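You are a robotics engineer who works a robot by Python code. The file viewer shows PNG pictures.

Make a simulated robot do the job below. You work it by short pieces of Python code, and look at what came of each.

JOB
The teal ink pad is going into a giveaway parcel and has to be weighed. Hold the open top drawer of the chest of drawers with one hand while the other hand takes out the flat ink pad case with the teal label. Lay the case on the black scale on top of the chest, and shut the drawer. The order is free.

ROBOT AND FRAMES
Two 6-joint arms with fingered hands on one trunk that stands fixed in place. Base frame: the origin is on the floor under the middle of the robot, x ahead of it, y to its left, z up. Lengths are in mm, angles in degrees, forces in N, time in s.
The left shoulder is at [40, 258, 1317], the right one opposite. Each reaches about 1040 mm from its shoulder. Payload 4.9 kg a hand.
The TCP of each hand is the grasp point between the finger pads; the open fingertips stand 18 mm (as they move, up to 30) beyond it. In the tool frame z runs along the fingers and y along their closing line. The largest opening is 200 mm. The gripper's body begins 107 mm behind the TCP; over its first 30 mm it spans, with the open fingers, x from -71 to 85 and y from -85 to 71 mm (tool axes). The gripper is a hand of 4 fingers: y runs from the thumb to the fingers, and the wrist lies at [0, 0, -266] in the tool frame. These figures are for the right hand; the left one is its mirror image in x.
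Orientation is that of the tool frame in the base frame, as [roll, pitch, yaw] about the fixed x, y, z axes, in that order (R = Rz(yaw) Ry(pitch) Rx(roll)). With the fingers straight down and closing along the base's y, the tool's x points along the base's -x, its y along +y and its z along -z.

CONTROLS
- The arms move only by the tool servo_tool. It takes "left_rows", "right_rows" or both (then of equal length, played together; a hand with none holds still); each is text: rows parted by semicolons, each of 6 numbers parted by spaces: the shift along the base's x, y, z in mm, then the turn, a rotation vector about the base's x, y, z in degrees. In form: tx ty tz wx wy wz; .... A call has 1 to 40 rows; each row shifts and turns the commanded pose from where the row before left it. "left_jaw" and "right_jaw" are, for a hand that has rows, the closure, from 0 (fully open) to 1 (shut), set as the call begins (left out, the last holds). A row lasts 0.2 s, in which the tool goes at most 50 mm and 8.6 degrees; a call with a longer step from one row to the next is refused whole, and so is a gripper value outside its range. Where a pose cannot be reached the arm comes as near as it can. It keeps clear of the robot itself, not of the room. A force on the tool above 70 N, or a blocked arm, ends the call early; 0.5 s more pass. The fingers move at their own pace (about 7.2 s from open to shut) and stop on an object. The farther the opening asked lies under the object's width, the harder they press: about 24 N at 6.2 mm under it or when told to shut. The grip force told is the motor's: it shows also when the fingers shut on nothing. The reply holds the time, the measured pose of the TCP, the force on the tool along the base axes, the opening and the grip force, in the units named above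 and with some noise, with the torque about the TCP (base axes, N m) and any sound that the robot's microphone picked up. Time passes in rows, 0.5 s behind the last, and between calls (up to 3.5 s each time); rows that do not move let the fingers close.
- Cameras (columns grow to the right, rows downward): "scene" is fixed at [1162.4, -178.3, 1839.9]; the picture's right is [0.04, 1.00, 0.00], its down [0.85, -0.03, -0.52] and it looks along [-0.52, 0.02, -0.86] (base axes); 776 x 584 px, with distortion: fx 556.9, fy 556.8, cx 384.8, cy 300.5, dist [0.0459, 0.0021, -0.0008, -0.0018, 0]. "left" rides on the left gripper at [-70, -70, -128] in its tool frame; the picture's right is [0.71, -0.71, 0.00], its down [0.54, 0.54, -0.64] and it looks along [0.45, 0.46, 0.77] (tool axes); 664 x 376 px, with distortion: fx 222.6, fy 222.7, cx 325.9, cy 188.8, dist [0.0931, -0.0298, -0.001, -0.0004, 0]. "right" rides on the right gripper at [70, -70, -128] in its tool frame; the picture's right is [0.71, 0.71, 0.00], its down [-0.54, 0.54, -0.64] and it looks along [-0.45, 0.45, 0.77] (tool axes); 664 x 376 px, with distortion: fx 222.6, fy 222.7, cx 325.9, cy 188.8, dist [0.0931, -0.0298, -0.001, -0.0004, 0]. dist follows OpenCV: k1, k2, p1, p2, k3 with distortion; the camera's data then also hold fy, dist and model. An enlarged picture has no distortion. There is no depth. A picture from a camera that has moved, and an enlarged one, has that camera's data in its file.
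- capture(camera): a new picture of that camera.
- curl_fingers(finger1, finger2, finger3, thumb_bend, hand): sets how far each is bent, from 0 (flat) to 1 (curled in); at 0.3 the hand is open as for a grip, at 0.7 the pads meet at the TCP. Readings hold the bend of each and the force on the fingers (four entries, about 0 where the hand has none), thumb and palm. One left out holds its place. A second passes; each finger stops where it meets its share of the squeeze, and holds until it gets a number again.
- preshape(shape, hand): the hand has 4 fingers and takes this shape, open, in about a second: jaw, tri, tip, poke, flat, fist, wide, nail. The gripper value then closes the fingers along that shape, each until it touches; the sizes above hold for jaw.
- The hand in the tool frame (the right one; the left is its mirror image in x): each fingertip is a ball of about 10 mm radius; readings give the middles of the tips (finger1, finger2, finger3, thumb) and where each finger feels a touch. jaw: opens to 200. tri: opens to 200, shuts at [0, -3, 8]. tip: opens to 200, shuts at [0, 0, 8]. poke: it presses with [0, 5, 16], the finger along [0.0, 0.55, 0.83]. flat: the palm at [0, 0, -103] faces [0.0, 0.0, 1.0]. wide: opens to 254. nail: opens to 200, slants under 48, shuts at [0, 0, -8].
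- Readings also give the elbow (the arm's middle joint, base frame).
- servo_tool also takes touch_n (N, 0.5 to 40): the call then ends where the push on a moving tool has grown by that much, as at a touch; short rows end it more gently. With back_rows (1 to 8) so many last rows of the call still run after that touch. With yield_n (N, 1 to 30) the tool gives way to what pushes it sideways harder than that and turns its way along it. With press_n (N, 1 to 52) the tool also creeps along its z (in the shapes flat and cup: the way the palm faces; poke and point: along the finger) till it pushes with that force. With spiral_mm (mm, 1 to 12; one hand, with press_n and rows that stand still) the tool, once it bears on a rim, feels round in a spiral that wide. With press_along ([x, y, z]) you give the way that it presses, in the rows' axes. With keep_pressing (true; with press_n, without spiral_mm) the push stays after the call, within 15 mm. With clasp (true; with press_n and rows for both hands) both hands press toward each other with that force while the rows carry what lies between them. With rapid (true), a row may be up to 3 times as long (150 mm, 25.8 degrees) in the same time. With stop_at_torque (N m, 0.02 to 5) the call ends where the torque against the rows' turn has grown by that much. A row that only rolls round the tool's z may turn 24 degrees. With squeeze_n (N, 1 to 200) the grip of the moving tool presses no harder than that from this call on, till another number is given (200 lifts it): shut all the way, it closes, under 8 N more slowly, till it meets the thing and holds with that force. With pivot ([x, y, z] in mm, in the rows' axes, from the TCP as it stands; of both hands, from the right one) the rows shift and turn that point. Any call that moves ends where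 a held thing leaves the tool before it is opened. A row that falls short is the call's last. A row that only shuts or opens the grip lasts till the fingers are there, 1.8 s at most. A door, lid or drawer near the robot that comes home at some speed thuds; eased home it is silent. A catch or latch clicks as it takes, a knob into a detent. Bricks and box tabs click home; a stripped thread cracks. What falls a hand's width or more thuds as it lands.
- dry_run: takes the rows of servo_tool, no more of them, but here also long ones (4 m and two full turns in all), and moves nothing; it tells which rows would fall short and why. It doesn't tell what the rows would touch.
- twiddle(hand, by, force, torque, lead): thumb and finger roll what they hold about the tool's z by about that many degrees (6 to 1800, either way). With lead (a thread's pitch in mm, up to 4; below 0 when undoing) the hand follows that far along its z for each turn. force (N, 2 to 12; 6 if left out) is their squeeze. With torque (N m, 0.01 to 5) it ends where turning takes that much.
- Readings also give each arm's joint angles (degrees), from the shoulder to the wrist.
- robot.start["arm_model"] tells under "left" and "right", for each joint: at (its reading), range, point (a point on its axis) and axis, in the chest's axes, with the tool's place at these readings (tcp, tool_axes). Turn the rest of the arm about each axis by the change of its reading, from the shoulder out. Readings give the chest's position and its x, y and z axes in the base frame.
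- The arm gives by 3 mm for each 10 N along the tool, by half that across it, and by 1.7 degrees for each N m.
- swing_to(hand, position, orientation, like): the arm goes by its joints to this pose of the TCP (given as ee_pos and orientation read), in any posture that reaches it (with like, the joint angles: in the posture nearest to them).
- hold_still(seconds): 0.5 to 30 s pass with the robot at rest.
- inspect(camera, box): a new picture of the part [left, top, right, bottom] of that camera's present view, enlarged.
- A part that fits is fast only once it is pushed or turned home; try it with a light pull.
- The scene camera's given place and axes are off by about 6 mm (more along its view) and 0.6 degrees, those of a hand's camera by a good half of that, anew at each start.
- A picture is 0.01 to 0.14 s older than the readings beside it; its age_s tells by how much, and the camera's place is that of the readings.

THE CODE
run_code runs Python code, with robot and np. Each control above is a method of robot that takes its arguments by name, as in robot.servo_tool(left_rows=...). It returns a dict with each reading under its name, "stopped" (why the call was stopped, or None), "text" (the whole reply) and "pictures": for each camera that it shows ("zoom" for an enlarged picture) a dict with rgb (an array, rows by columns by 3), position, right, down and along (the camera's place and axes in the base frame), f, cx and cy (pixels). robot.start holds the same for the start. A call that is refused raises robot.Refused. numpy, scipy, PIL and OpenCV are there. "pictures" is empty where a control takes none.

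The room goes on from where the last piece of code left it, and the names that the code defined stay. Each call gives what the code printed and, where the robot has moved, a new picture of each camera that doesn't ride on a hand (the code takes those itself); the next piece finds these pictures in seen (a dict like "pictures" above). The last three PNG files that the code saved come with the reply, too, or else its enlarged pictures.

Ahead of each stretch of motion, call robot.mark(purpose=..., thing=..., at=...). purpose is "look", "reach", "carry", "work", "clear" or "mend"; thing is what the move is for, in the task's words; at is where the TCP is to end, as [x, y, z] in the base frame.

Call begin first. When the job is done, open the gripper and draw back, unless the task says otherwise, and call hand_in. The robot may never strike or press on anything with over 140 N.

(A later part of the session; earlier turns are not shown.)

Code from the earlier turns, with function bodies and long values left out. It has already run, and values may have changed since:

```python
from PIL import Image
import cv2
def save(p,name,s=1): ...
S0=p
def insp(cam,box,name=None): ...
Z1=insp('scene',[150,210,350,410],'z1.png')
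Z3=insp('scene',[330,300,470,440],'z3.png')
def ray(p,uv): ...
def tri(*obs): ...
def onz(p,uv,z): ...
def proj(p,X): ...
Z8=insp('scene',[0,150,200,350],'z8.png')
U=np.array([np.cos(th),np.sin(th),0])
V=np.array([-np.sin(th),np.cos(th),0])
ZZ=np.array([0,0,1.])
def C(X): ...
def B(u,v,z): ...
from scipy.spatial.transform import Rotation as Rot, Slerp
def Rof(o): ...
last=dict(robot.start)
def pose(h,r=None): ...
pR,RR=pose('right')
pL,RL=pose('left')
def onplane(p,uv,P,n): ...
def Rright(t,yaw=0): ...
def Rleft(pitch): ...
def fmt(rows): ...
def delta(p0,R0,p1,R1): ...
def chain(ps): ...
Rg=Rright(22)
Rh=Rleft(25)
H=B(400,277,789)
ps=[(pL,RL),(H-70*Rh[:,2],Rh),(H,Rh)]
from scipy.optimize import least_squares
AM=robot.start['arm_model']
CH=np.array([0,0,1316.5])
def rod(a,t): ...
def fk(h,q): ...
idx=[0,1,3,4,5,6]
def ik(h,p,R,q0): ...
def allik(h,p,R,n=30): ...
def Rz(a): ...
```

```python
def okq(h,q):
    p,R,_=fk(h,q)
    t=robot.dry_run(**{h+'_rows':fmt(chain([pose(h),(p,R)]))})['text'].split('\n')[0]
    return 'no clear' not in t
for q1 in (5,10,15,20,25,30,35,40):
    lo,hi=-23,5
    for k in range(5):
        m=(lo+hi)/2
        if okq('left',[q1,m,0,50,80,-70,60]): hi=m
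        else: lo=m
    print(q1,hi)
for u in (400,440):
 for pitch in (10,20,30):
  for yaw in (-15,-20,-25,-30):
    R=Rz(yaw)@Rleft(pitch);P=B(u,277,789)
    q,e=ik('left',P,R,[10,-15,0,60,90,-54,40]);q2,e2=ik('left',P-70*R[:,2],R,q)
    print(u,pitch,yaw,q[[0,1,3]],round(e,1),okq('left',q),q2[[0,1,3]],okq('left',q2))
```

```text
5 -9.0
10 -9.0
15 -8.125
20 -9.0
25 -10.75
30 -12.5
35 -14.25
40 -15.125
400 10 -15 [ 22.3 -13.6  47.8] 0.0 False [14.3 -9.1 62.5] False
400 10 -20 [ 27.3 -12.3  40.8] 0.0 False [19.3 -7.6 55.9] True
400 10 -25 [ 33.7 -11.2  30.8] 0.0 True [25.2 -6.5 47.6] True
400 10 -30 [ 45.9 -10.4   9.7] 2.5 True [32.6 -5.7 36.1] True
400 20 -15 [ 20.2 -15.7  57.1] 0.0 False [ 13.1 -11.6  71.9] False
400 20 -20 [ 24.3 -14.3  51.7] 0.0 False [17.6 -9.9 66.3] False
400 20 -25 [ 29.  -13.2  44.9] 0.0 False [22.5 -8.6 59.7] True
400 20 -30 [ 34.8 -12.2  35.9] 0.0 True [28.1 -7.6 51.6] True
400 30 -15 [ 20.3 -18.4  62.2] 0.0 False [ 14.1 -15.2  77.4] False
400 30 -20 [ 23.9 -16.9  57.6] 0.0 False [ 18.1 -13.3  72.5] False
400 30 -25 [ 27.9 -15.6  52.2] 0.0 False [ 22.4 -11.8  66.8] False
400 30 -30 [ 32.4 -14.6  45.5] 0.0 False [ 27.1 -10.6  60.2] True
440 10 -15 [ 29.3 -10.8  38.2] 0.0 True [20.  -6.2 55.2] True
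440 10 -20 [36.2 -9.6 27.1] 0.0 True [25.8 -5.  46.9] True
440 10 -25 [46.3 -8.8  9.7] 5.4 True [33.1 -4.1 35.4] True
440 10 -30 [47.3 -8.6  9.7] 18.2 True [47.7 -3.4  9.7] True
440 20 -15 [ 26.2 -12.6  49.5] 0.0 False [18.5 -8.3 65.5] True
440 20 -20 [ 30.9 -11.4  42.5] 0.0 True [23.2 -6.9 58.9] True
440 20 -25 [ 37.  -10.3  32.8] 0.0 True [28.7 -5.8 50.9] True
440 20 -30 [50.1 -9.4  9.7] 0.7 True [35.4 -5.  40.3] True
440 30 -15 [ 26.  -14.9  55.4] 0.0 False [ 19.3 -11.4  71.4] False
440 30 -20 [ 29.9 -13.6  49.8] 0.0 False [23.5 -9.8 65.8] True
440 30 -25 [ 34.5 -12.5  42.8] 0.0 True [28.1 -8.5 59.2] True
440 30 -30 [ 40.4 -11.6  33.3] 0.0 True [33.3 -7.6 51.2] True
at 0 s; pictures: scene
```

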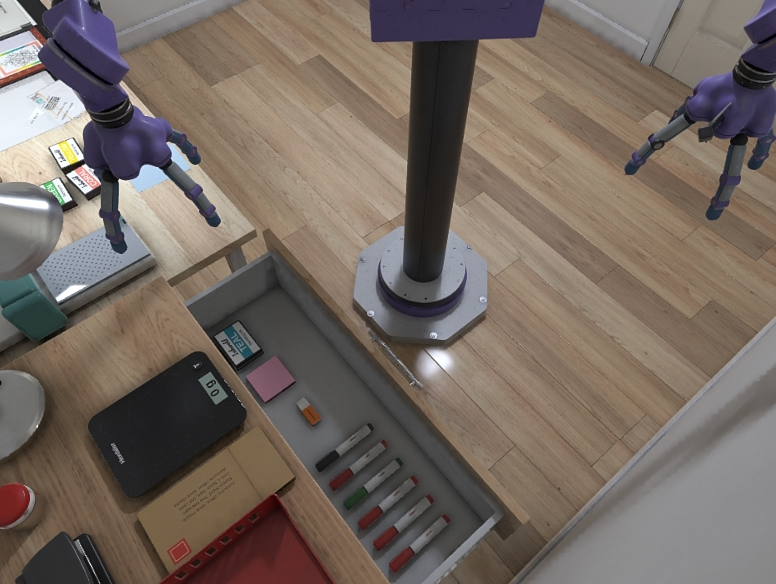

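```python
Rh=Rz(-18)@Rleft(12);H=B(435,277,789)
def simswing(h,q0,q1,n=11,w=200):
    p0=fk(h,q0)[0];p1=fk(h,q1)[0];d=(p1-p0)/np.linalg.norm(p1-p0);r=w/2+10
    for s in np.linspace(0,1,n):
        p,R,pts=fk(h,np.array(q0)+(np.array(q1)-q0)*s)
        tips=np.array([C(p+R@t) for t in np.array([[r,0,8],[0,r,8],[-r,0,8],[0,-r,8]])])
        print('   %.1f'%s,'tcp',C(p).round(),'wrist',C(pts[5]).round(),'dev',round(np.linalg.norm(np.cross(p-p0,d))),'tips',tips.min(0).round(),tips.max(0).round())
for h,p,R in [('left',H-110*Rh[:,2],Rh),('right',B(141,54,766)-200*Rg[:,2],Rg)]:
    for q in allik(h,p,R):
        print(h,q,okq(h,q));simswing(h,np.array(AM[h]['at']),q)
```

```text
left [  18.4   -2.9    0.    60.8 -124.2   80.  -164.6] True
   0.0 tcp [ 554.  847. 1085.] wrist [ 553.  847. 1351.] dev 0 tips [ 466.  759. 1077.] [ 641.  934. 1077.]
   0.1 tcp [ 687.  811. 1111.] wrist [ 598.  886. 1350.] dev 140 tips [ 593.  715. 1061.] [ 786.  903. 1147.]
   0.2 tcp [ 796.  800. 1158.] wrist [ 638.  927. 1330.] dev 255 tips [ 716.  700. 1084.] [ 885.  893. 1222.]
   0.3 tcp [ 868.  810. 1200.] wrist [ 670.  963. 1291.] dev 328 tips [ 808.  717. 1094.] [ 940.  893. 1300.]
   0.4 tcp [ 902.  820. 1213.] wrist [ 694.  985. 1233.] dev 359 tips [ 846.  745. 1119.] [ 969.  886. 1306.]
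   0.5 tcp [ 903.  810. 1189.] wrist [ 707.  987. 1161.] dev 358 tips [ 837.  732. 1089.] [ 980.  877. 1291.]
   0.6 tcp [ 877.  766. 1130.] wrist [ 708.  965. 1081.] dev 336 tips [ 804.  687. 1026.] [ 960.  833. 1236.]
   0.7 tcp [ 825.  687. 1045.] wrist [ 693.  914. 1003.] dev 296 tips [750. 634. 963.] [ 907.  727. 1130.]
   0.8 tcp [740. 584. 951.] wrist [663. 838. 936.] dev 231 tips [638. 545. 843.] [ 847.  607. 1060.]
   0.9 tcp [620. 474. 868.] wrist [615. 739. 888.] dev 132 tips [517. 458. 764.] [723. 475. 969.]
   1.0 tcp [468. 379. 812.] wrist [549. 627. 867.] dev 0 tips [387. 332. 734.] [545. 411. 886.]
left [ 18.4  -2.9   0.   60.8 101.3 -80.   61. ] True
   0.0 tcp [ 554.  847. 1085.] wrist [ 553.  847. 1351.] dev 0 tips [ 466.  759. 1077.] [ 641.  934. 1077.]
   0.1 tcp [ 604.  835. 1089.] wrist [ 598.  886. 1350.] dev 52 tips [ 519.  750. 1066.] [ 689.  917. 1097.]
   0.2 tcp [ 649.  831. 1083.] wrist [ 638.  927. 1330.] dev 97 tips [ 567.  750. 1046.] [ 732.  907. 1105.]
   0.3 tcp [ 687.  830. 1061.] wrist [ 670.  963. 1291.] dev 136 tips [ 606.  753. 1013.] [ 768.  898. 1096.]
   0.4 tcp [ 712.  821. 1024.] wrist [ 694.  985. 1233.] dev 170 tips [633. 750. 967.] [ 792.  882. 1069.]
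   0.5 tcp [723. 798. 974.] wrist [ 707.  987. 1161.] dev 196 tips [645. 734. 911.] [ 802.  851. 1027.]
   0.6 tcp [716. 755. 918.] wrist [ 708.  965. 1081.] dev 210 tips [639. 699. 850.] [795. 799. 976.]
   0.7 tcp [689. 688. 864.] wrist [ 693.  914. 1003.] dev 205 tips [611. 639. 793.] [767. 724. 926.]
   0.8 tcp [639. 599. 822.] wrist [663. 838. 936.] dev 172 tips [559. 551. 747.] [718. 632. 890.]
   0.9 tcp [566. 493. 802.] wrist [615. 739. 888.] dev 105 tips [485. 446. 724.] [644. 525. 875.]
   1.0 tcp [468. 379. 812.] wrist [549. 626. 867.] dev 0 tips [387. 332. 734.] [545. 411. 886.]
right [ 14.2  19.    0.  114.3 117.4 153.1 166.7] True
   0.0 tcp [   5.   58. 1086.] wrist [   5.   58. 1351.] dev 0 tips [ -93.  -40. 1078.] [ 103.  157. 1078.]
   0.1 tcp [ 112.   66. 1085.] wrist [ -10.   59. 1320.] dev 77 tips [  18.  -43. 1027.] [ 213.  176. 1127.]
   0.2 tcp [ 197.   52. 1132.] wrist [ -17.   64. 1289.] dev 173 tips [ 156.  -32. 1058.] [ 250.  135. 1196.]
   0.3 tcp [ 237.   15. 1202.] wrist [ -16.   73. 1259.] dev 256 tips [ 215.  -90. 1099.] [ 275.  116. 1302.]
   0.4 tcp [ 227.  -35. 1265.] wrist [  -7.   87. 1233.] dev 301 tips [ 190. -134. 1162.] [ 279.   56. 1369.]
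   0.5 tcp [ 177.  -85. 1291.] wrist [   9.  104. 1211.] dev 297 tips [ 100. -148. 1201.] [ 266.  -35. 1386.]
   0.6 tcp [ 112. -118. 1267.] wrist [  30.  124. 1194.] dev 252 tips [  18. -168. 1170.] [ 210.  -83. 1370.]
   0.7 tcp [  58. -118. 1196.] wrist [  56.  147. 1184.] dev 191 tips [ -39. -131. 1100.] [ 155. -122. 1294.]
   0.8 tcp [  40.  -76. 1099.] wrist [  84.  172. 1181.] dev 136 tips [ -67. -114.  993.] [ 145.  -54. 1199.]
   0.9 tcp [  70.    9. 1006.] wrist [ 113.  200. 1186.] dev 82 tips [-19. -65. 943.] [ 156.   72. 1058.]
   1.0 tcp [141. 129. 951.] wrist [ 141.  228. 1198.] dev 0 tips [ 31.  24. 903.] [251. 228. 985.]
right [  14.2   19.     0.   114.3   66.3 -153.1  115.5] True
   0.0 tcp [   5.   58. 1086.] wrist [   5.   58. 1351.] dev 0 tips [ -93.  -40. 1078.] [ 103.  157. 1078.]
   0.1 tcp [ -15.   58. 1055.] wrist [ -10.   59. 1320.] dev 36 tips [-121.  -47. 1045.] [  90.  163. 1049.]
   0.2 tcp [ -25.   59. 1024.] wrist [ -17.   64. 1289.] dev 65 tips [-135.  -50. 1012.] [  84.  168. 1019.]
   0.3 tcp [-25.  62. 994.] wrist [ -16.   73. 1260.] dev 87 tips [-135.  -48.  981.] [ 84. 171. 991.]
   0.4 tcp [-16.  66. 968.] wrist [  -7.   87. 1233.] dev 100 tips [-123.  -41.  951.] [ 90. 171. 970.]
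   0.5 tcp [  1.  71. 947.] wrist [   9.  104. 1211.] dev 104 tips [-99. -29. 925.] [100. 169. 953.]
   0.6 tcp [ 24.  78. 933.] wrist [  30.  124. 1194.] dev 98 tips [-64. -11. 908.] [113. 163. 942.]
   0.7 tcp [ 52.  87. 926.] wrist [  56.  147. 1184.] dev 84 tips [-31.   4. 900.] [135. 166. 936.]
   0.8 tcp [ 82.  98. 926.] wrist [  84.  172. 1181.] dev 62 tips [-15.   3. 892.] [179. 189. 946.]
   0.9 tcp [113. 112. 935.] wrist [ 113.  200. 1186.] dev 34 tips [  6.   9. 892.] [219. 210. 963.]
   1.0 tcp [141. 129. 951.] wrist [ 141.  228. 1198.] dev 0 tips [ 31.  24. 903.] [251. 228. 985.]
at 0 s; pictures: scene
```

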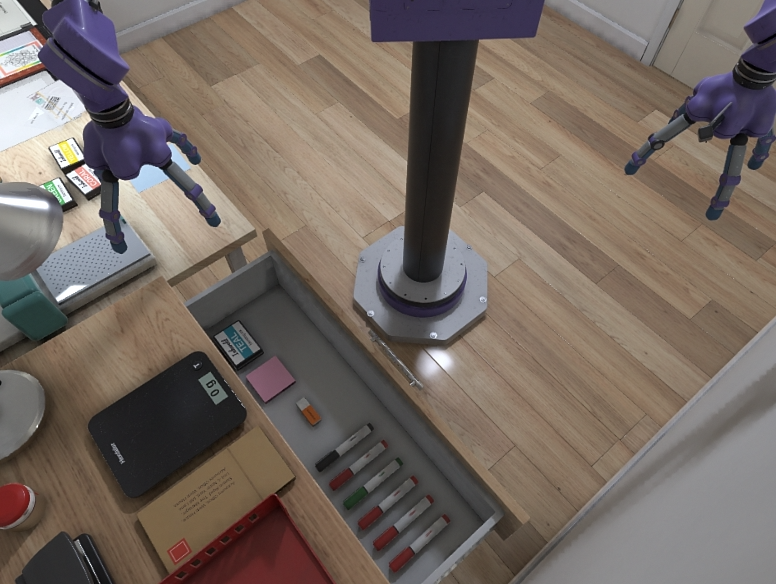

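```python
for d in (170,220):
    q,e=ik('left',H-d*Rh[:,2],Rh,[18,-3,0,60,101,-80,61]);print(q,e,okq('left',q));simswing('left',np.array(AM['left']['at']),q)
for P,t in [(B(141,100,1000),22),(B(141,110,1000),15),(B(141,120,990),22)]:
    q,e=ik('right',P,Rright(t),[14,19,0,114,66,-153,115]);print(q,e,okq('right',q));simswing('right',np.array(AM['right']['at']),q)
# desk things beside the chest
print('desk corner?',[C(onz(Z1,(403,56),z)) for z in (700,750,800)])
Z12=insp('right',[0,0,230,130],'z12.png')
```

```text
[ 14.3   2.6   0.   68.3 106.5 -83.6  65.4] 4.742918832891477e-13 True
   0.0 tcp [ 554.  847. 1085.] wrist [ 553.  847. 1351.] dev 0 tips [ 466.  759. 1077.] [ 641.  934. 1077.]
   0.1 tcp [ 595.  836. 1086.] wrist [ 593.  883. 1347.] dev 43 tips [ 511.  751. 1063.] [ 680.  918. 1092.]
   0.2 tcp [ 633.  831. 1077.] wrist [ 629.  920. 1327.] dev 81 tips [ 550.  750. 1043.] [ 715.  906. 1096.]
   0.3 tcp [ 663.  826. 1056.] wrist [ 659.  952. 1290.] dev 114 tips [ 583.  751. 1012.] [ 743.  894. 1086.]
   0.4 tcp [ 684.  816. 1023.] wrist [ 681.  973. 1238.] dev 142 tips [605. 748. 971.] [ 763.  876. 1063.]
   0.5 tcp [693. 795. 980.] wrist [ 693.  979. 1173.] dev 163 tips [615. 733. 921.] [ 771.  846. 1028.]
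   0.6 tcp [687. 758. 931.] wrist [ 695.  963. 1100.] dev 175 tips [608. 700. 866.] [766. 804. 987.]
   0.7 tcp [665. 702. 884.] wrist [ 684.  924. 1028.] dev 169 tips [585. 647. 813.] [744. 743. 946.]
   0.8 tcp [625. 627. 845.] wrist [660. 863. 962.] dev 142 tips [544. 575. 770.] [704. 664. 913.]
   0.9 tcp [565. 536. 823.] wrist [621. 780. 910.] dev 86 tips [484. 486. 745.] [644. 570. 895.]
   1.0 tcp [486. 435. 824.] wrist [567. 682. 880.] dev 0 tips [405. 388. 747.] [563. 467. 899.]
[ 11.5   7.8   0.   72.9 111.8 -85.7  67.9] 4.2492816574186773e-13 True
   0.0 tcp [ 554.  847. 1085.] wrist [ 553.  847. 1351.] dev 0 tips [ 466.  759. 1077.] [ 641.  934. 1077.]
   0.1 tcp [ 589.  836. 1084.] wrist [ 591.  880. 1346.] dev 37 tips [ 505.  752. 1062.] [ 674.  918. 1090.]
   0.2 tcp [ 621.  830. 1074.] wrist [ 624.  915. 1326.] dev 69 tips [ 539.  750. 1040.] [ 703.  905. 1094.]
   0.3 tcp [ 647.  825. 1055.] wrist [ 652.  945. 1292.] dev 98 tips [ 567.  751. 1011.] [ 727.  892. 1085.]
   0.4 tcp [ 665.  815. 1025.] wrist [ 672.  967. 1243.] dev 122 tips [587. 746. 972.] [ 743.  875. 1065.]
   0.5 tcp [673. 796. 987.] wrist [ 685.  974. 1183.] dev 140 tips [594. 730. 927.] [ 751.  851. 1035.]
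   0.6 tcp [669. 763. 944.] wrist [ 688.  965. 1116.] dev 149 tips [589. 701. 877.] [ 748.  813. 1000.]
   0.7 tcp [650. 715. 900.] wrist [ 680.  935. 1047.] dev 144 tips [569. 657. 829.] [730. 760. 963.]
   0.8 tcp [617. 650. 864.] wrist [660. 884. 982.] dev 120 tips [535. 596. 788.] [696. 691. 932.]
   0.9 tcp [567. 571. 840.] wrist [627. 814. 928.] dev 73 tips [485. 520. 762.] [646. 607. 912.]
   1.0 tcp [501. 482. 835.] wrist [582. 729. 890.] dev 0 tips [420. 435. 757.] [578. 514. 909.]
[  20.5   23.8    0.   112.3   81.6 -164.   125.6] 2.8162101308750165 True
   0.0 tcp [   5.   58. 1086.] wrist [   5.   58. 1351.] dev 0 tips [ -93.  -40. 1078.] [ 103.  157. 1078.]
   0.1 tcp [ -16.   60. 1062.] wrist [ -10.   58. 1328.] dev 31 tips [-121.  -46. 1052.] [  90.  165. 1056.]
   0.2 tcp [ -27.   61. 1038.] wrist [ -17.   61. 1304.] dev 57 tips [-136.  -48. 1026.] [  83.  171. 1034.]
   0.3 tcp [ -28.   63. 1015.] wrist [ -16.   68. 1280.] dev 77 tips [-138.  -47. 1002.] [  81.  172. 1012.]
   0.4 tcp [-21.  65. 994.] wrist [  -8.   78. 1260.] dev 91 tips [-127.  -41.  980.] [ 84. 170. 993.]
   0.5 tcp [ -6.  67. 978.] wrist [   7.   91. 1242.] dev 96 tips [-104.  -31.  959.] [ 92. 164. 981.]
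   0.6 tcp [ 17.  70. 967.] wrist [  28.  108. 1230.] dev 93 tips [-69. -16. 944.] [102. 154. 974.]
   0.7 tcp [ 45.  74. 963.] wrist [  53.  127. 1224.] dev 82 tips [-41. -11. 939.] [129. 157. 972.]
   0.8 tcp [ 76.  80. 967.] wrist [  81.  149. 1224.] dev 62 tips [-22. -17. 935.] [174. 173. 984.]
   0.9 tcp [109.  88. 979.] wrist [ 110.  173. 1231.] dev 34 tips [  2. -16. 937.] [ 216.  187. 1005.]
   1.0 tcp [141.  99. 999.] wrist [ 139.  199. 1245.] dev 0 tips [ 31.  -6. 950.] [ 251.  198. 1033.]
[  20.6   29.2    0.   110.8   94.9 -164.   131. ] 17.132439803340986 True
   0.0 tcp [   5.   58. 1086.] wrist [   5.   58. 1351.] dev 0 tips [ -93.  -40. 1078.] [ 103.  157. 1078.]
   0.1 tcp [ -14.   62. 1065.] wrist [ -10.   57. 1331.] dev 28 tips [-120.  -44. 1055.] [  92.  169. 1060.]
   0.2 tcp [ -25.   66. 1044.] wrist [ -17.   59. 1310.] dev 51 tips [-135.  -43. 1033.] [  85.  176. 1040.]
   0.3 tcp [ -27.   71. 1024.] wrist [ -18.   64. 1289.] dev 70 tips [-137.  -38. 1011.] [  82.  180. 1020.]
   0.4 tcp [ -22.   74. 1004.] wrist [ -11.   72. 1270.] dev 82 tips [-126.  -30.  992.] [  82.  179. 1001.]
   0.5 tcp [ -8.  78. 988.] wrist [   2.   83. 1254.] dev 87 tips [-104.  -17.  976.] [ 87. 174. 984.]
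   0.6 tcp [ 12.  82. 976.] wrist [  20.   97. 1242.] dev 85 tips [-71.  -1. 962.] [ 95. 164. 975.]
   0.7 tcp [ 38.  86. 970.] wrist [  43.  113. 1234.] dev 75 tips [-49.  -2. 954.] [126. 173. 971.]
   0.8 tcp [ 69.  91. 970.] wrist [  69.  132. 1233.] dev 58 tips [-30.  -8. 947.] [169. 188. 978.]
   0.9 tcp [103.  97. 978.] wrist [  97.  153. 1237.] dev 32 tips [ -4.  -9. 947.] [210. 200. 993.]
   1.0 tcp [138. 105. 993.] wrist [ 125.  177. 1248.] dev 0 tips [ 28.  -3. 955.] [ 248.  208. 1015.]
[  17.9   21.5    0.   114.9   79.2 -164.   125.6] 4.330584367577323 True
   0.0 tcp [   5.   58. 1086.] wrist [   5.   58. 1351.] dev 0 tips [ -93.  -40. 1078.] [ 103.  157. 1078.]
   0.1 tcp [ -16.   62. 1059.] wrist [ -10.   59. 1324.] dev 34 tips [-122.  -44. 1049.] [  89.  167. 1053.]
   0.2 tcp [ -27.   66. 1032.] wrist [ -16.   64. 1297.] dev 62 tips [-137.  -44. 1019.] [  82.  175. 1028.]
   0.3 tcp [ -28.   70. 1006.] wrist [ -14.   73. 1272.] dev 84 tips [-138.  -40.  993.] [  81.  179. 1004.]
   0.4 tcp [-20.  74. 984.] wrist [  -5.   86. 1249.] dev 97 tips [-127.  -33.  970.] [ 85. 179. 982.]
   0.5 tcp [ -4.  78. 966.] wrist [  11.  102. 1231.] dev 102 tips [-103.  -21.  947.] [ 94. 176. 970.]
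   0.6 tcp [ 19.  83. 955.] wrist [  32.  121. 1218.] dev 98 tips [-68.  -4. 932.] [106. 168. 963.]
   0.7 tcp [ 48.  89. 951.] wrist [  57.  142. 1212.] dev 85 tips [-36.   5. 927.] [131. 170. 960.]
   0.8 tcp [ 79.  97. 955.] wrist [  84.  166. 1212.] dev 63 tips [-19.   1. 923.] [176. 189. 972.]
   0.9 tcp [111. 107. 968.] wrist [ 112.  192. 1219.] dev 35 tips [  4.   3. 926.] [217. 205. 994.]
   1.0 tcp [141. 119. 988.] wrist [ 138.  220. 1233.] dev 0 tips [ 31.  14. 938.] [ 251.  217. 1022.]
desk corner? [array([-142.7,  264.9,  700. ]), array([-102.7,  250.9,  750. ]), array([-62.7, 237. , 800. ])]
at 0 s; pictures: scene, z12.png
```

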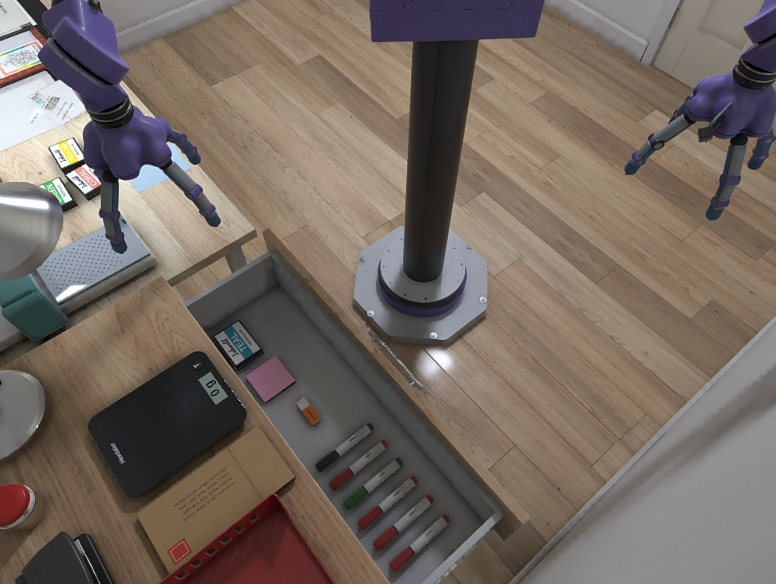

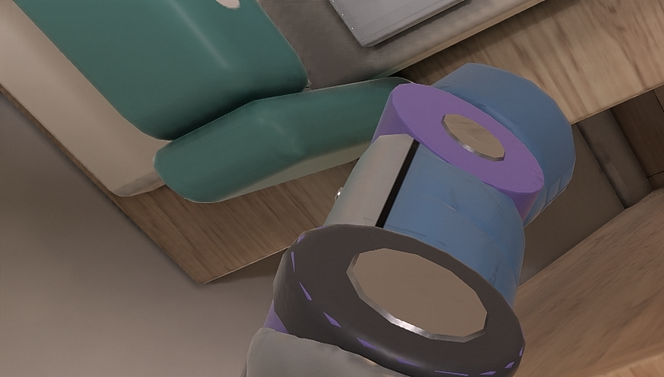

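```python
def eul(R): return [float(a) for a in Rot.from_matrix(R).as_euler('xyz',degrees=True)]
def lst(p): return [float(round(a,1)) for a in p]
def show(r,h):
    global last
    last.update({k:v for k,v in r.items() if k!='pictures'})
    p,R=pose(h)
    print('stopped',r['stopped'],'t',r.get('clock'),'| tcp(chest)',C(p),'ori',last[h+'_orientation'],'F',last[h+'_force'],'T',last[h+'_torque'],'w',last[h+'_width'],'g',last[h+'_gripper_force'])
    print('  bend',last[h+'_bend'],'ff',last[h+'_finger forces'],'q',last[h+'_joint angles'])
    print('  tips',last[h+'_fingertips']);print('  tips(chest)',[lst(C(p+R@np.array(t))) for t in last[h+'_fingertips']])
P=H-200*Rh[:,2];q,e=ik('left',P,Rh,[12,6,0,70,108,-84,66])
robot.mark(purpose='reach',thing='handle of the open top drawer',at=lst(H))
r=robot.swing_to(hand='left',position=lst(P),orientation=eul(Rh),like=lst(q));show(r,'left');print(r['text'])
L1=robot.capture(camera='left')['pictures']['left'];save(L1,'l1.png',2)
```

```text
stopped None t 7.5 | tcp(chest) [495.7 463.9 830.9] ori [-106.7, 43.5, -172.3] F [-0.1, -0.4, -0.7] T [0.05, -0.01, 0.01] w 200.1 g 0.1
  bend [0.3, 0.3, 0.3, 0.3] ff [0.0, 0.1, 0.0, 0.1, 0.0, 0.0] q [12.6, 5.7, 0.0, 71.0, 109.7, -85.1, 67.1]
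  tips [[-110.0, 0.4, 7.4], [-0.7, 110.0, 8.3], [110.1, 0.1, 7.7], [-0.4, -110.0, 7.8]]
  tips(chest) [[563.0, 417.5, 904.8], [572.3, 447.5, 753.2], [424.0, 496.3, 753.4], [414.9, 465.0, 906.0]]
clock: 7.5
left_ee_pos: [630.4, 66.6, 830.9]
left_orientation: [-106.7, 43.5, -172.3]
left_force: [-0.1, -0.4, -0.7]
left_torque: [0.05, -0.01, 0.01]
left_width: 200.1
left_gripper_force: 0.1
left_shape: jaw
left_bend: [0.3, 0.3, 0.3, 0.3]
left_finger forces: [0.0, 0.1, 0.0, 0.1, 0.0, 0.0]
left_fingertips: [[-110.0, 0.4, 7.4], [-0.7, 110.0, 8.3], [110.1, 0.1, 7.7], [-0.4, -110.0, 7.8]]
left_joint angles: [12.6, 5.7, 0.0, 71.0, 109.7, -85.1, 67.1]
left_elbow: [154.6, 295.3, 961.7]
right_ee_pos: [487.4, -554.7, 1085.8]
right_orientation: [180.0, 0.0, 154.2]
right_force: [0.7, 0.8, 0.4]
right_torque: [0.04, -0.01, -0.02]
right_width: 199.9
right_gripper_force: 0.1
right_shape: jaw
right_bend: [0.3, 0.3, 0.3, 0.3]
right_finger forces: [0.1, 0.1, 0.0, 0.0, 0.1, 0.0]
right_fingertips: [[108.7, -0.4, 8.0], [0.4, 108.6, 8.1], [-109.3, 0.1, 8.3], [0.4, -109.6, 7.9]]
right_joint angles: [-12.5, 113.8, 0.0, 101.9, 136.2, -86.8, -27.5]
right_elbow: [104.8, -599.2, 1460.7]
chest position: [-0.3, 0.2, 1315.2]
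chest axes: [[1.0, 0.0, 0.0], [0.0, 1.0, 0.0], [0.0, 0.0, 1.0]]
at 8 s; pictures: scene, l1.png
```

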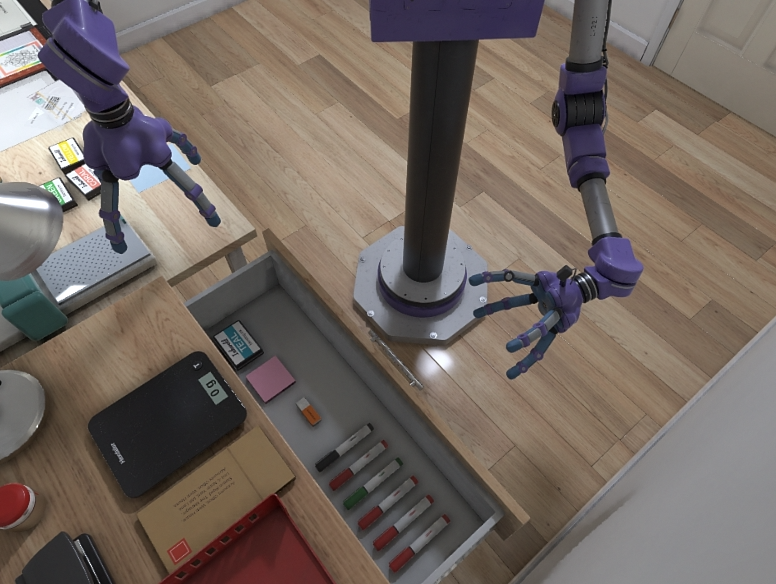

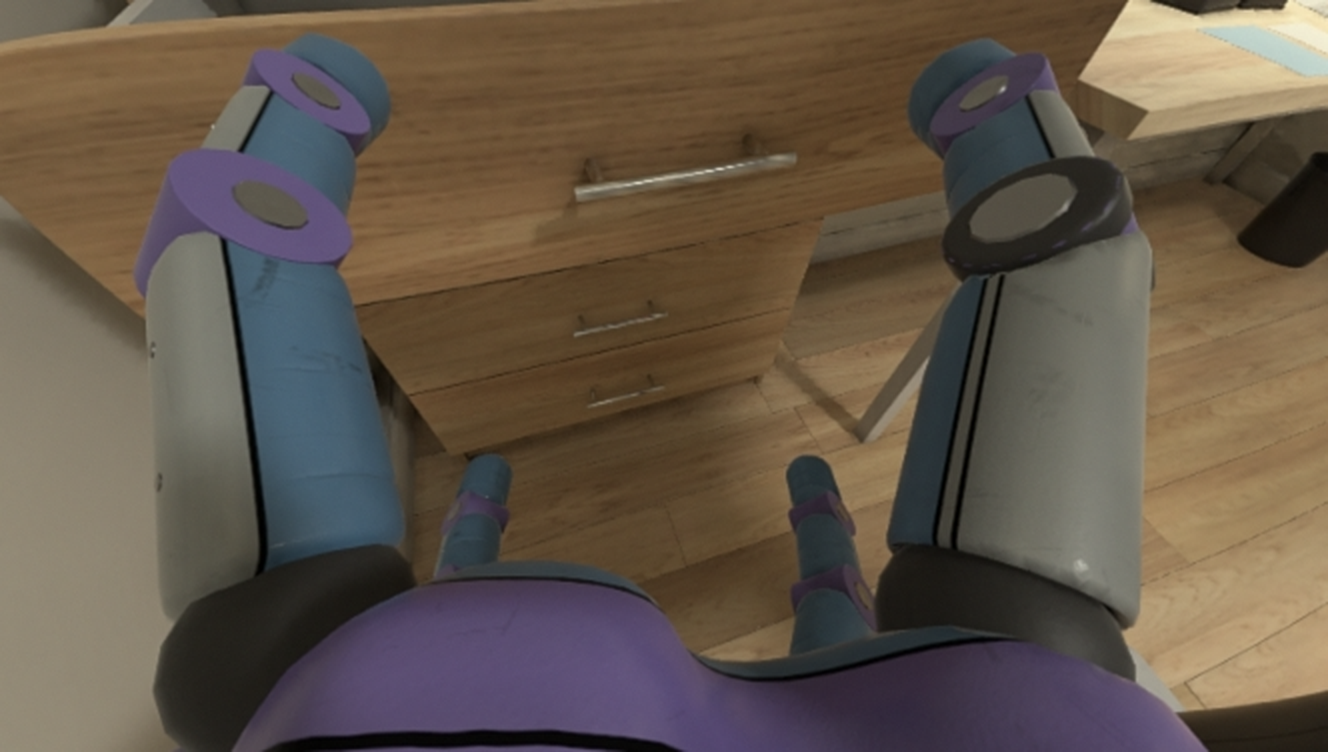

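```python
Z13=insp('left',[270,45,410,125],'z13.png')
Z14=insp('scene',[450,260,590,390],'z14.png')
p,R=pose('left');T=np.array([p+R@np.array(t) for t in last['left_fingertips']])
def draw(p,X,name,rad=10,s=1,col=(255,0,0),lines=()):
    im=np.ascontiguousarray(np.asarray(p['rgb']).astype(np.uint8))
    if s!=1: im=cv2.resize(im,None,fx=s,fy=s,interpolation=cv2.INTER_CUBIC)
    for x in X:
        uv=(proj(p,x)[0]+.5)*s-.5;d=(x-p['position'])@p['along']
        cv2.circle(im,(int(round(uv[0]*16)),int(round(uv[1]*16))),int(16*s*rad*p['f']/d),col,1,cv2.LINE_AA,4)
    for L in lines:
        uv=(proj(p,np.array(L))+.5)*s-.5;cv2.polylines(im,[np.round(uv*16).astype(np.int32)],False,(0,255,0),1,cv2.LINE_AA,4)
    Image.fromarray(im).save(name)
draw(Z14,T,'z14.png');draw(L1,T,'l1.png',s=2)
```

```text
at 8 s; pictures: z13.png, z14.png, l1.png
```

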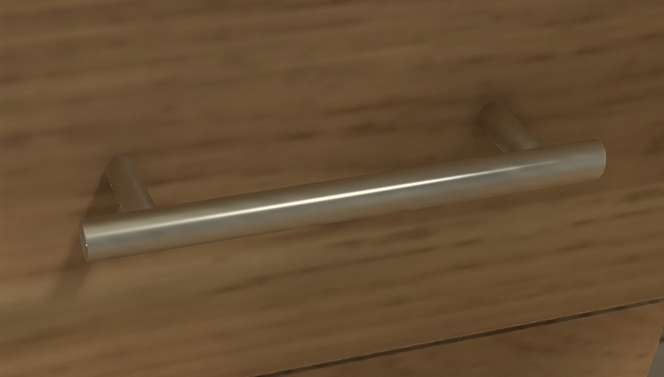

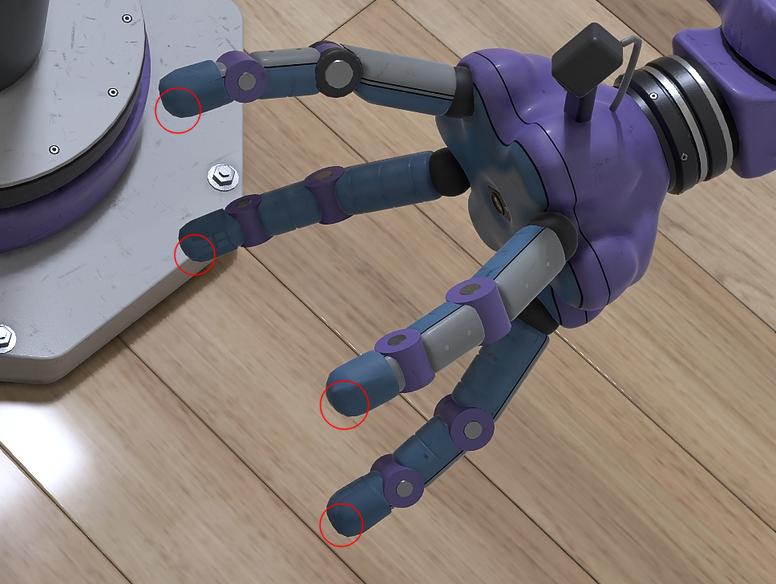

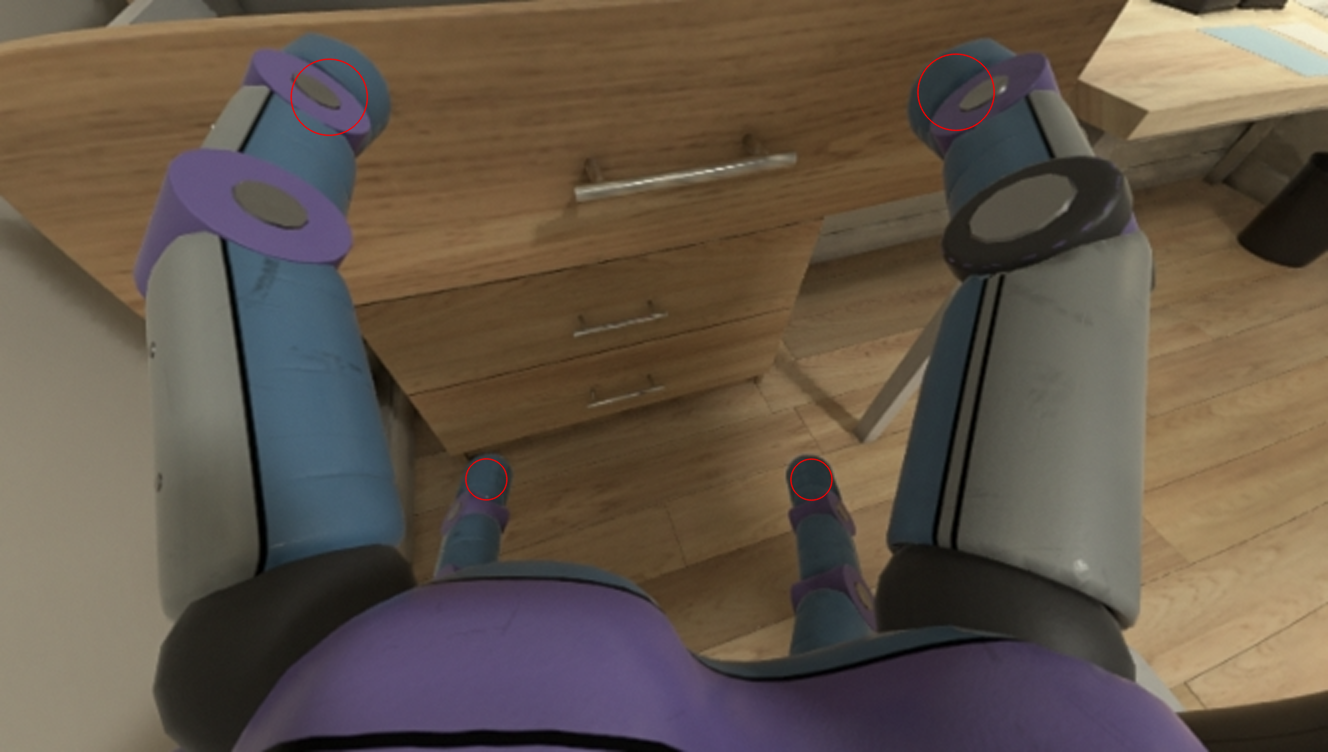

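```python
p,R=pose('right');TR=np.array([p+R@np.array(t) for t in last['right_fingertips']])
print(proj(Z8,TR),proj(Z14,T))
cal=[(Z14,T[0],(349,391)),(Z14,T[1],(349,514)),(Z14,T[2],(199,241)),(Z14,T[3],(181,94)),(Z8,TR[1],(665,203)),(Z8,TR[2],(397,281))]
def fix(p,x):
    q=dict(p);Rr=Rot.from_rotvec(x[:3],degrees=True).as_matrix()
    for k in('right','down','along'): q[k]=Rr@p[k]
    q['position']=p['position']+x[3:];return q
def res(x):
    return np.r_[np.concatenate([(proj(fix(p,x),X)[0]-uv)/2 for p,X,uv in cal]),x[:3]/.4,x[3:]/4]
s=least_squares(res,np.zeros(6));xs=s.x;print(xs.round(2).tolist(),s.fun)
for a,b in [((264,131),(601,159)),((479,368),(86,239))]:
    X,e=tri((fix(Z3,xs),a),(Z13,b));print(C(X),e)
for z in (785,790,795): print([C(onz(Z13,uv,z)) for uv in [(118,169),(491,114),(86,239),(601,159)]])
```

```text
[[608.3  38. ]
 [660.3 213.9]
 [395.1 291.3]
 [361.2 102.5]] [[344.  404.6]
 [340.9 524.6]
 [194.2 254.4]
 [177.5 110. ]]
[-0.1, -0.16, 0.09, 1.82, 0.27, -2.75] [ 0.3 -0.1 -1.3 -1.1  0.4  0.2  1.1  1.1 -1.   0.3  0.4 -0.1 -0.3 -0.4
  0.2  0.5  0.1 -0.7]
[319.4 273.2 785.5] [0.7, 0.7]
[486.2 272.1 787.2] [1.0, 1.0]
[array([466.3, 230.7, 785. ]), array([338. , 233.2, 785. ]), array([484.7, 267.8, 785. ]), array([317.9, 272.1, 785. ])]
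[array([468.1, 240.5, 790. ]), array([343.6, 243. , 790. ]), array([485.9, 276.6, 790. ]), array([324.1, 280.7, 790. ])]
[array([469.8, 250.3, 795. ]), array([349.2, 252.7, 795. ]), array([487.1, 285.3, 795. ]), array([330.2, 289.3, 795. ])]
at 8 s; pictures: none, as the robot has not moved
```

```python
def ease(n):
    s=np.linspace(0,1,n+1);return s*s*(3-2*s)
def line(p0,R0,p1,R1,n):
    sl=Slerp([0,1],Rot.from_matrix([R0,R1]));return [(p0+(p1-p0)*s,sl(s).as_matrix()) for s in ease(n)]
H=B(433,273,786.5);Hg=H-4*Rh[:,2]
rows=fmt(chain(line(*pose('left'),Hg-40*Rh[:,2],Rh,24)))
print(robot.dry_run(left_rows=rows+'; '+fmt([np.r_[40*Rh[:,2],0,0,0]]))['text'])
```

```text
every row is in reach
left fingertips at the last pose, as now bent (base frame): [[777.0, -117.0, 862.0], [767.0, -87.0, 710.0], [620.0, -138.0, 709.0], [630.0, -169.0, 861.0]]
at 8 s; pictures: scene
```

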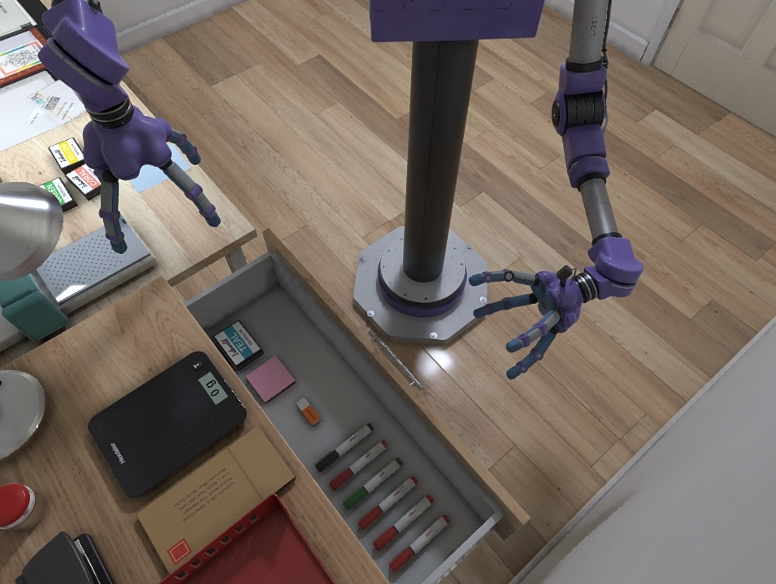

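```python
robot.mark(purpose='reach',thing='handle of the open top drawer',at=lst(Hg))
r=robot.servo_tool(left_rows=rows,left_jaw=0.74);show(r,'left')
L2=robot.capture(camera='left')['pictures']['left']
def tips(h):
    p,R=pose(h);return np.array([p+R@np.array(t) for t in last[h+'_fingertips']])
bar=[B(u,273,786.5) for u in np.linspace(319,486,10)]
draw(L2,tips('left'),'l2.png',s=2,lines=[bar])
Z=fix(insp('scene',[350,290,530,425]),xs);draw(Z,tips('left'),'z.png',lines=[bar])
```

```text
stopped None t 15.1 | tcp(chest) [445.7 312.9 794.9] ori [-106.4, 44.1, -172.2] F [-0.8, -0.4, -0.3] T [-0.04, 0.01, 0.04] w 51.0 g 0.0
  bend [0.6, 0.6, 0.6, 0.6] ff [0.1, 0.0, 0.0, 0.1, 0.0, 0.0] q [25.4, -8.3, 0.0, 47.1, 98.2, -73.8, 51.9]
  tips [[-35.0, 0.0, 8.4], [0.1, 35.1, 9.0], [36.5, 0.0, 8.3], [0.4, -36.1, 8.3]]
  tips(chest) [[465.0, 292.7, 817.6], [468.2, 301.6, 768.8], [420.4, 318.1, 767.8], [416.9, 308.4, 817.8]]
at 15 s; pictures: scene, l2.png, z.png
```

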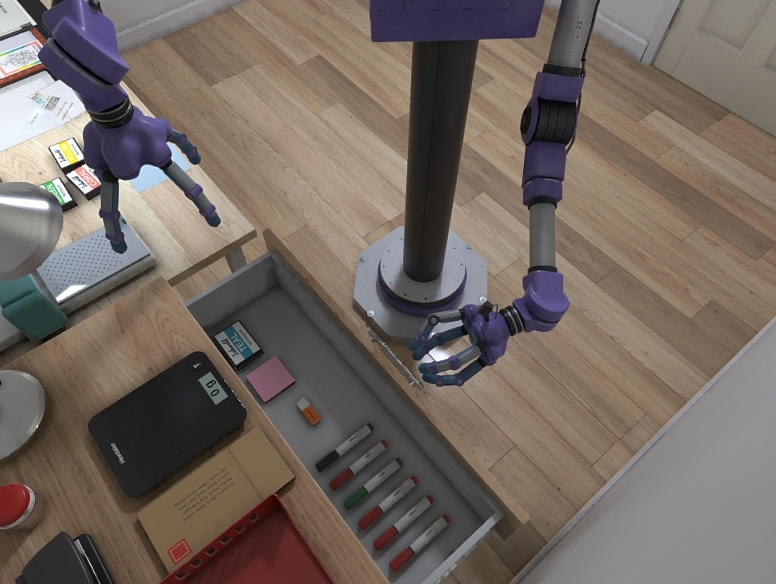

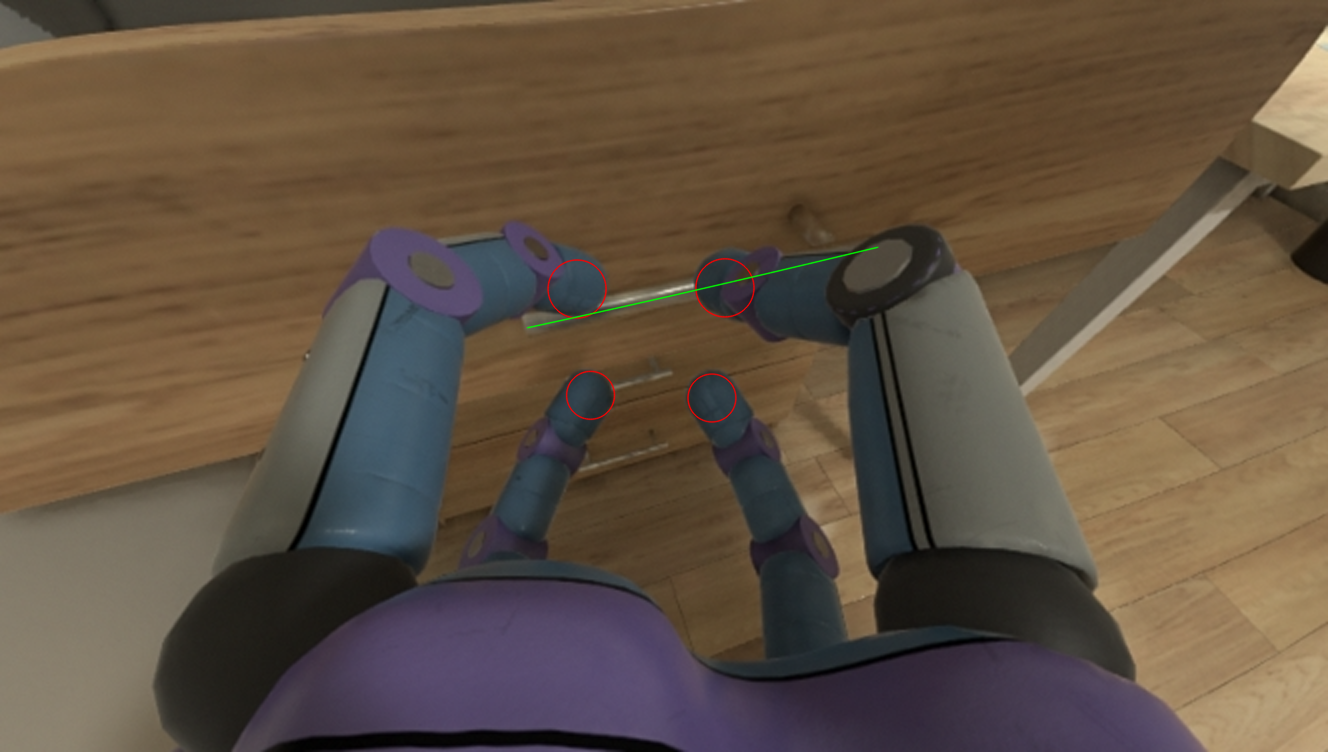

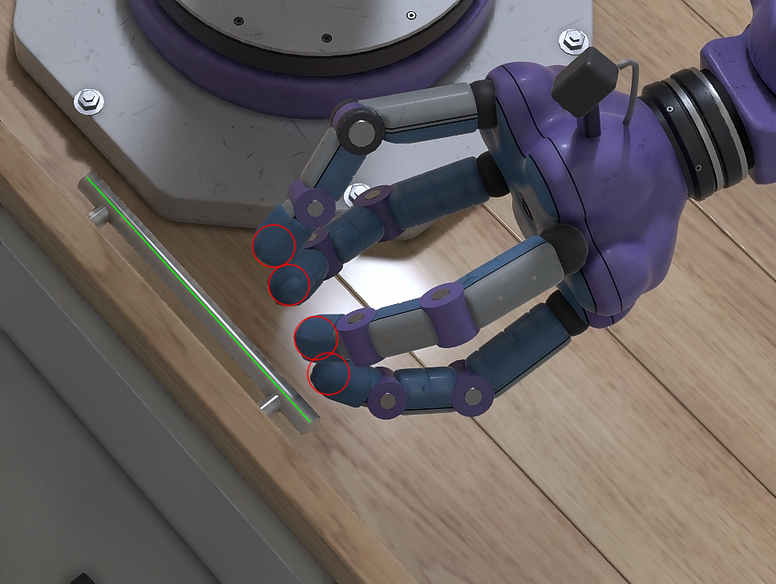

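```python
Hg=B(433,271.5,788)
robot.mark(purpose='reach',thing='handle of the open top drawer',at=lst(Hg))
r=robot.servo_tool(left_rows=fmt(chain(line(*pose('left'),Hg,Rh,6))));show(r,'left')
if r['stopped'] is None and np.linalg.norm(pose('left')[0]-Hg)<4:
    robot.mark(purpose='work',thing='hold the open top drawer by its handle',at=lst(Hg))
    r=robot.servo_tool(left_rows='0 0 0 0 0 0',left_jaw=1,squeeze_n=14);show(r,'left');print(r['text'])
L3=robot.capture(camera='left')['pictures']['left'];draw(L3,[],'l2.png',s=2,lines=[bar])
Z=fix(insp('scene',[350,290,530,425]),xs);draw(Z,[],'z.png',lines=[bar])
```

```text
stopped None t 16.7 | tcp(chest) [432.4 271.6 788.3] ori [-107.0, 43.7, -172.5] F [0.2, 0.0, 0.0] T [-0.02, 0.02, 0.01] w 51.0 g 0.1
  bend [0.6, 0.6, 0.6, 0.6] ff [0.0, 0.1, 0.1, 0.1, 0.1, 0.0] q [31.8, -11.1, 0.0, 35.5, 97.5, -69.0, 45.6]
  tips [[-35.0, 0.0, 8.4], [0.1, 35.1, 9.0], [36.5, 0.0, 8.3], [0.4, -36.1, 8.3]]
  tips(chest) [[451.8, 251.2, 810.7], [454.8, 260.6, 762.1], [407.0, 277.1, 761.3], [403.7, 266.8, 811.2]]
stopped None t 19.3 | tcp(chest) [431.1 266.3 787.5] ori [-107.0, 43.7, -172.6] F [6.4, -9.2, 0.0] T [-0.05, 0.04, 0.0] w 13.5 g 14.6
  bend [0.71, 0.7, 0.69, 0.67] ff [11.6, 11.4, 11.3, 0.1, 10.7, 0.0] q [32.4, -11.3, 0.0, 34.4, 97.7, -68.6, 45.0]
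  tips [[-6.7, 0.2, 5.4], [2.2, 11.8, 6.3], [15.9, 2.7, 6.6], [-0.1, -13.9, 5.5]]
  tips(chest) [[433.8, 258.9, 790.8], [436.3, 260.4, 776.5], [421.1, 265.7, 773.3], [419.5, 262.2, 796.0]]
clock: 19.3
left_ee_pos: [699.1, -129.6, 787.5]
left_orientation: [-107.0, 43.7, -172.6]
left_force: [6.4, -9.2, 0.0]
left_mean force: [1.54, -1.85, -0.1]
left_torque: [-0.05, 0.04, 0.0]
left_width: 13.5
left_gripper_force: 14.6
left_shape: jaw
left_bend: [0.71, 0.7, 0.69, 0.67]
left_finger forces: [11.6, 11.4, 11.3, 0.1, 10.7, 0.0]
left_fingertips: [[-6.7, 0.2, 5.4], [2.2, 11.8, 6.3], [15.9, 2.7, 6.6], [-0.1, -13.9, 5.5]]
left_touch: [[-3.5, -0.4, 1.6], [1.0, 9.7, -0.1], [10.9, -0.8, 3.2], [2.7, -9.4, 3.8]]
left_joint angles: [32.4, -11.3, 0.0, 34.4, 97.7, -68.6, 45.0]
left_elbow: [264.1, 185.1, 1023.6]
right_ee_pos: [487.6, -555.1, 1085.5]
right_orientation: [180.0, 0.0, 154.2]
right_force: [-0.8, -0.4, -0.7]
right_mean force: [-0.01, 0.03, 0.0]
right_torque: [-0.02, -0.04, 0.02]
right_width: 199.9
right_gripper_force: 0.1
right_shape: jaw
right_bend: [0.3, 0.3, 0.3, 0.3]
right_finger forces: [0.0, 0.0, 0.0, 0.0, 0.0, 0.1]
right_fingertips: [[108.7, -0.4, 8.0], [0.4, 108.6, 8.1], [-109.3, 0.1, 8.3], [0.4, -109.6, 7.9]]
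right_joint angles: [-12.5, 113.8, 0.0, 101.9, 136.2, -86.8, -27.5]
right_elbow: [104.2, -601.9, 1457.1]
left joints allow a turn about the tool's z of: [210.0, -120.0]
chest position: [0.2, -0.2, 1315.2]
chest axes: [[1.0, -0.0003, -0.0004], [0.0003, 1.0, 0.0003], [0.0004, -0.0003, 1.0]]
at 19 s; pictures: scene, l2.png, z.png
```

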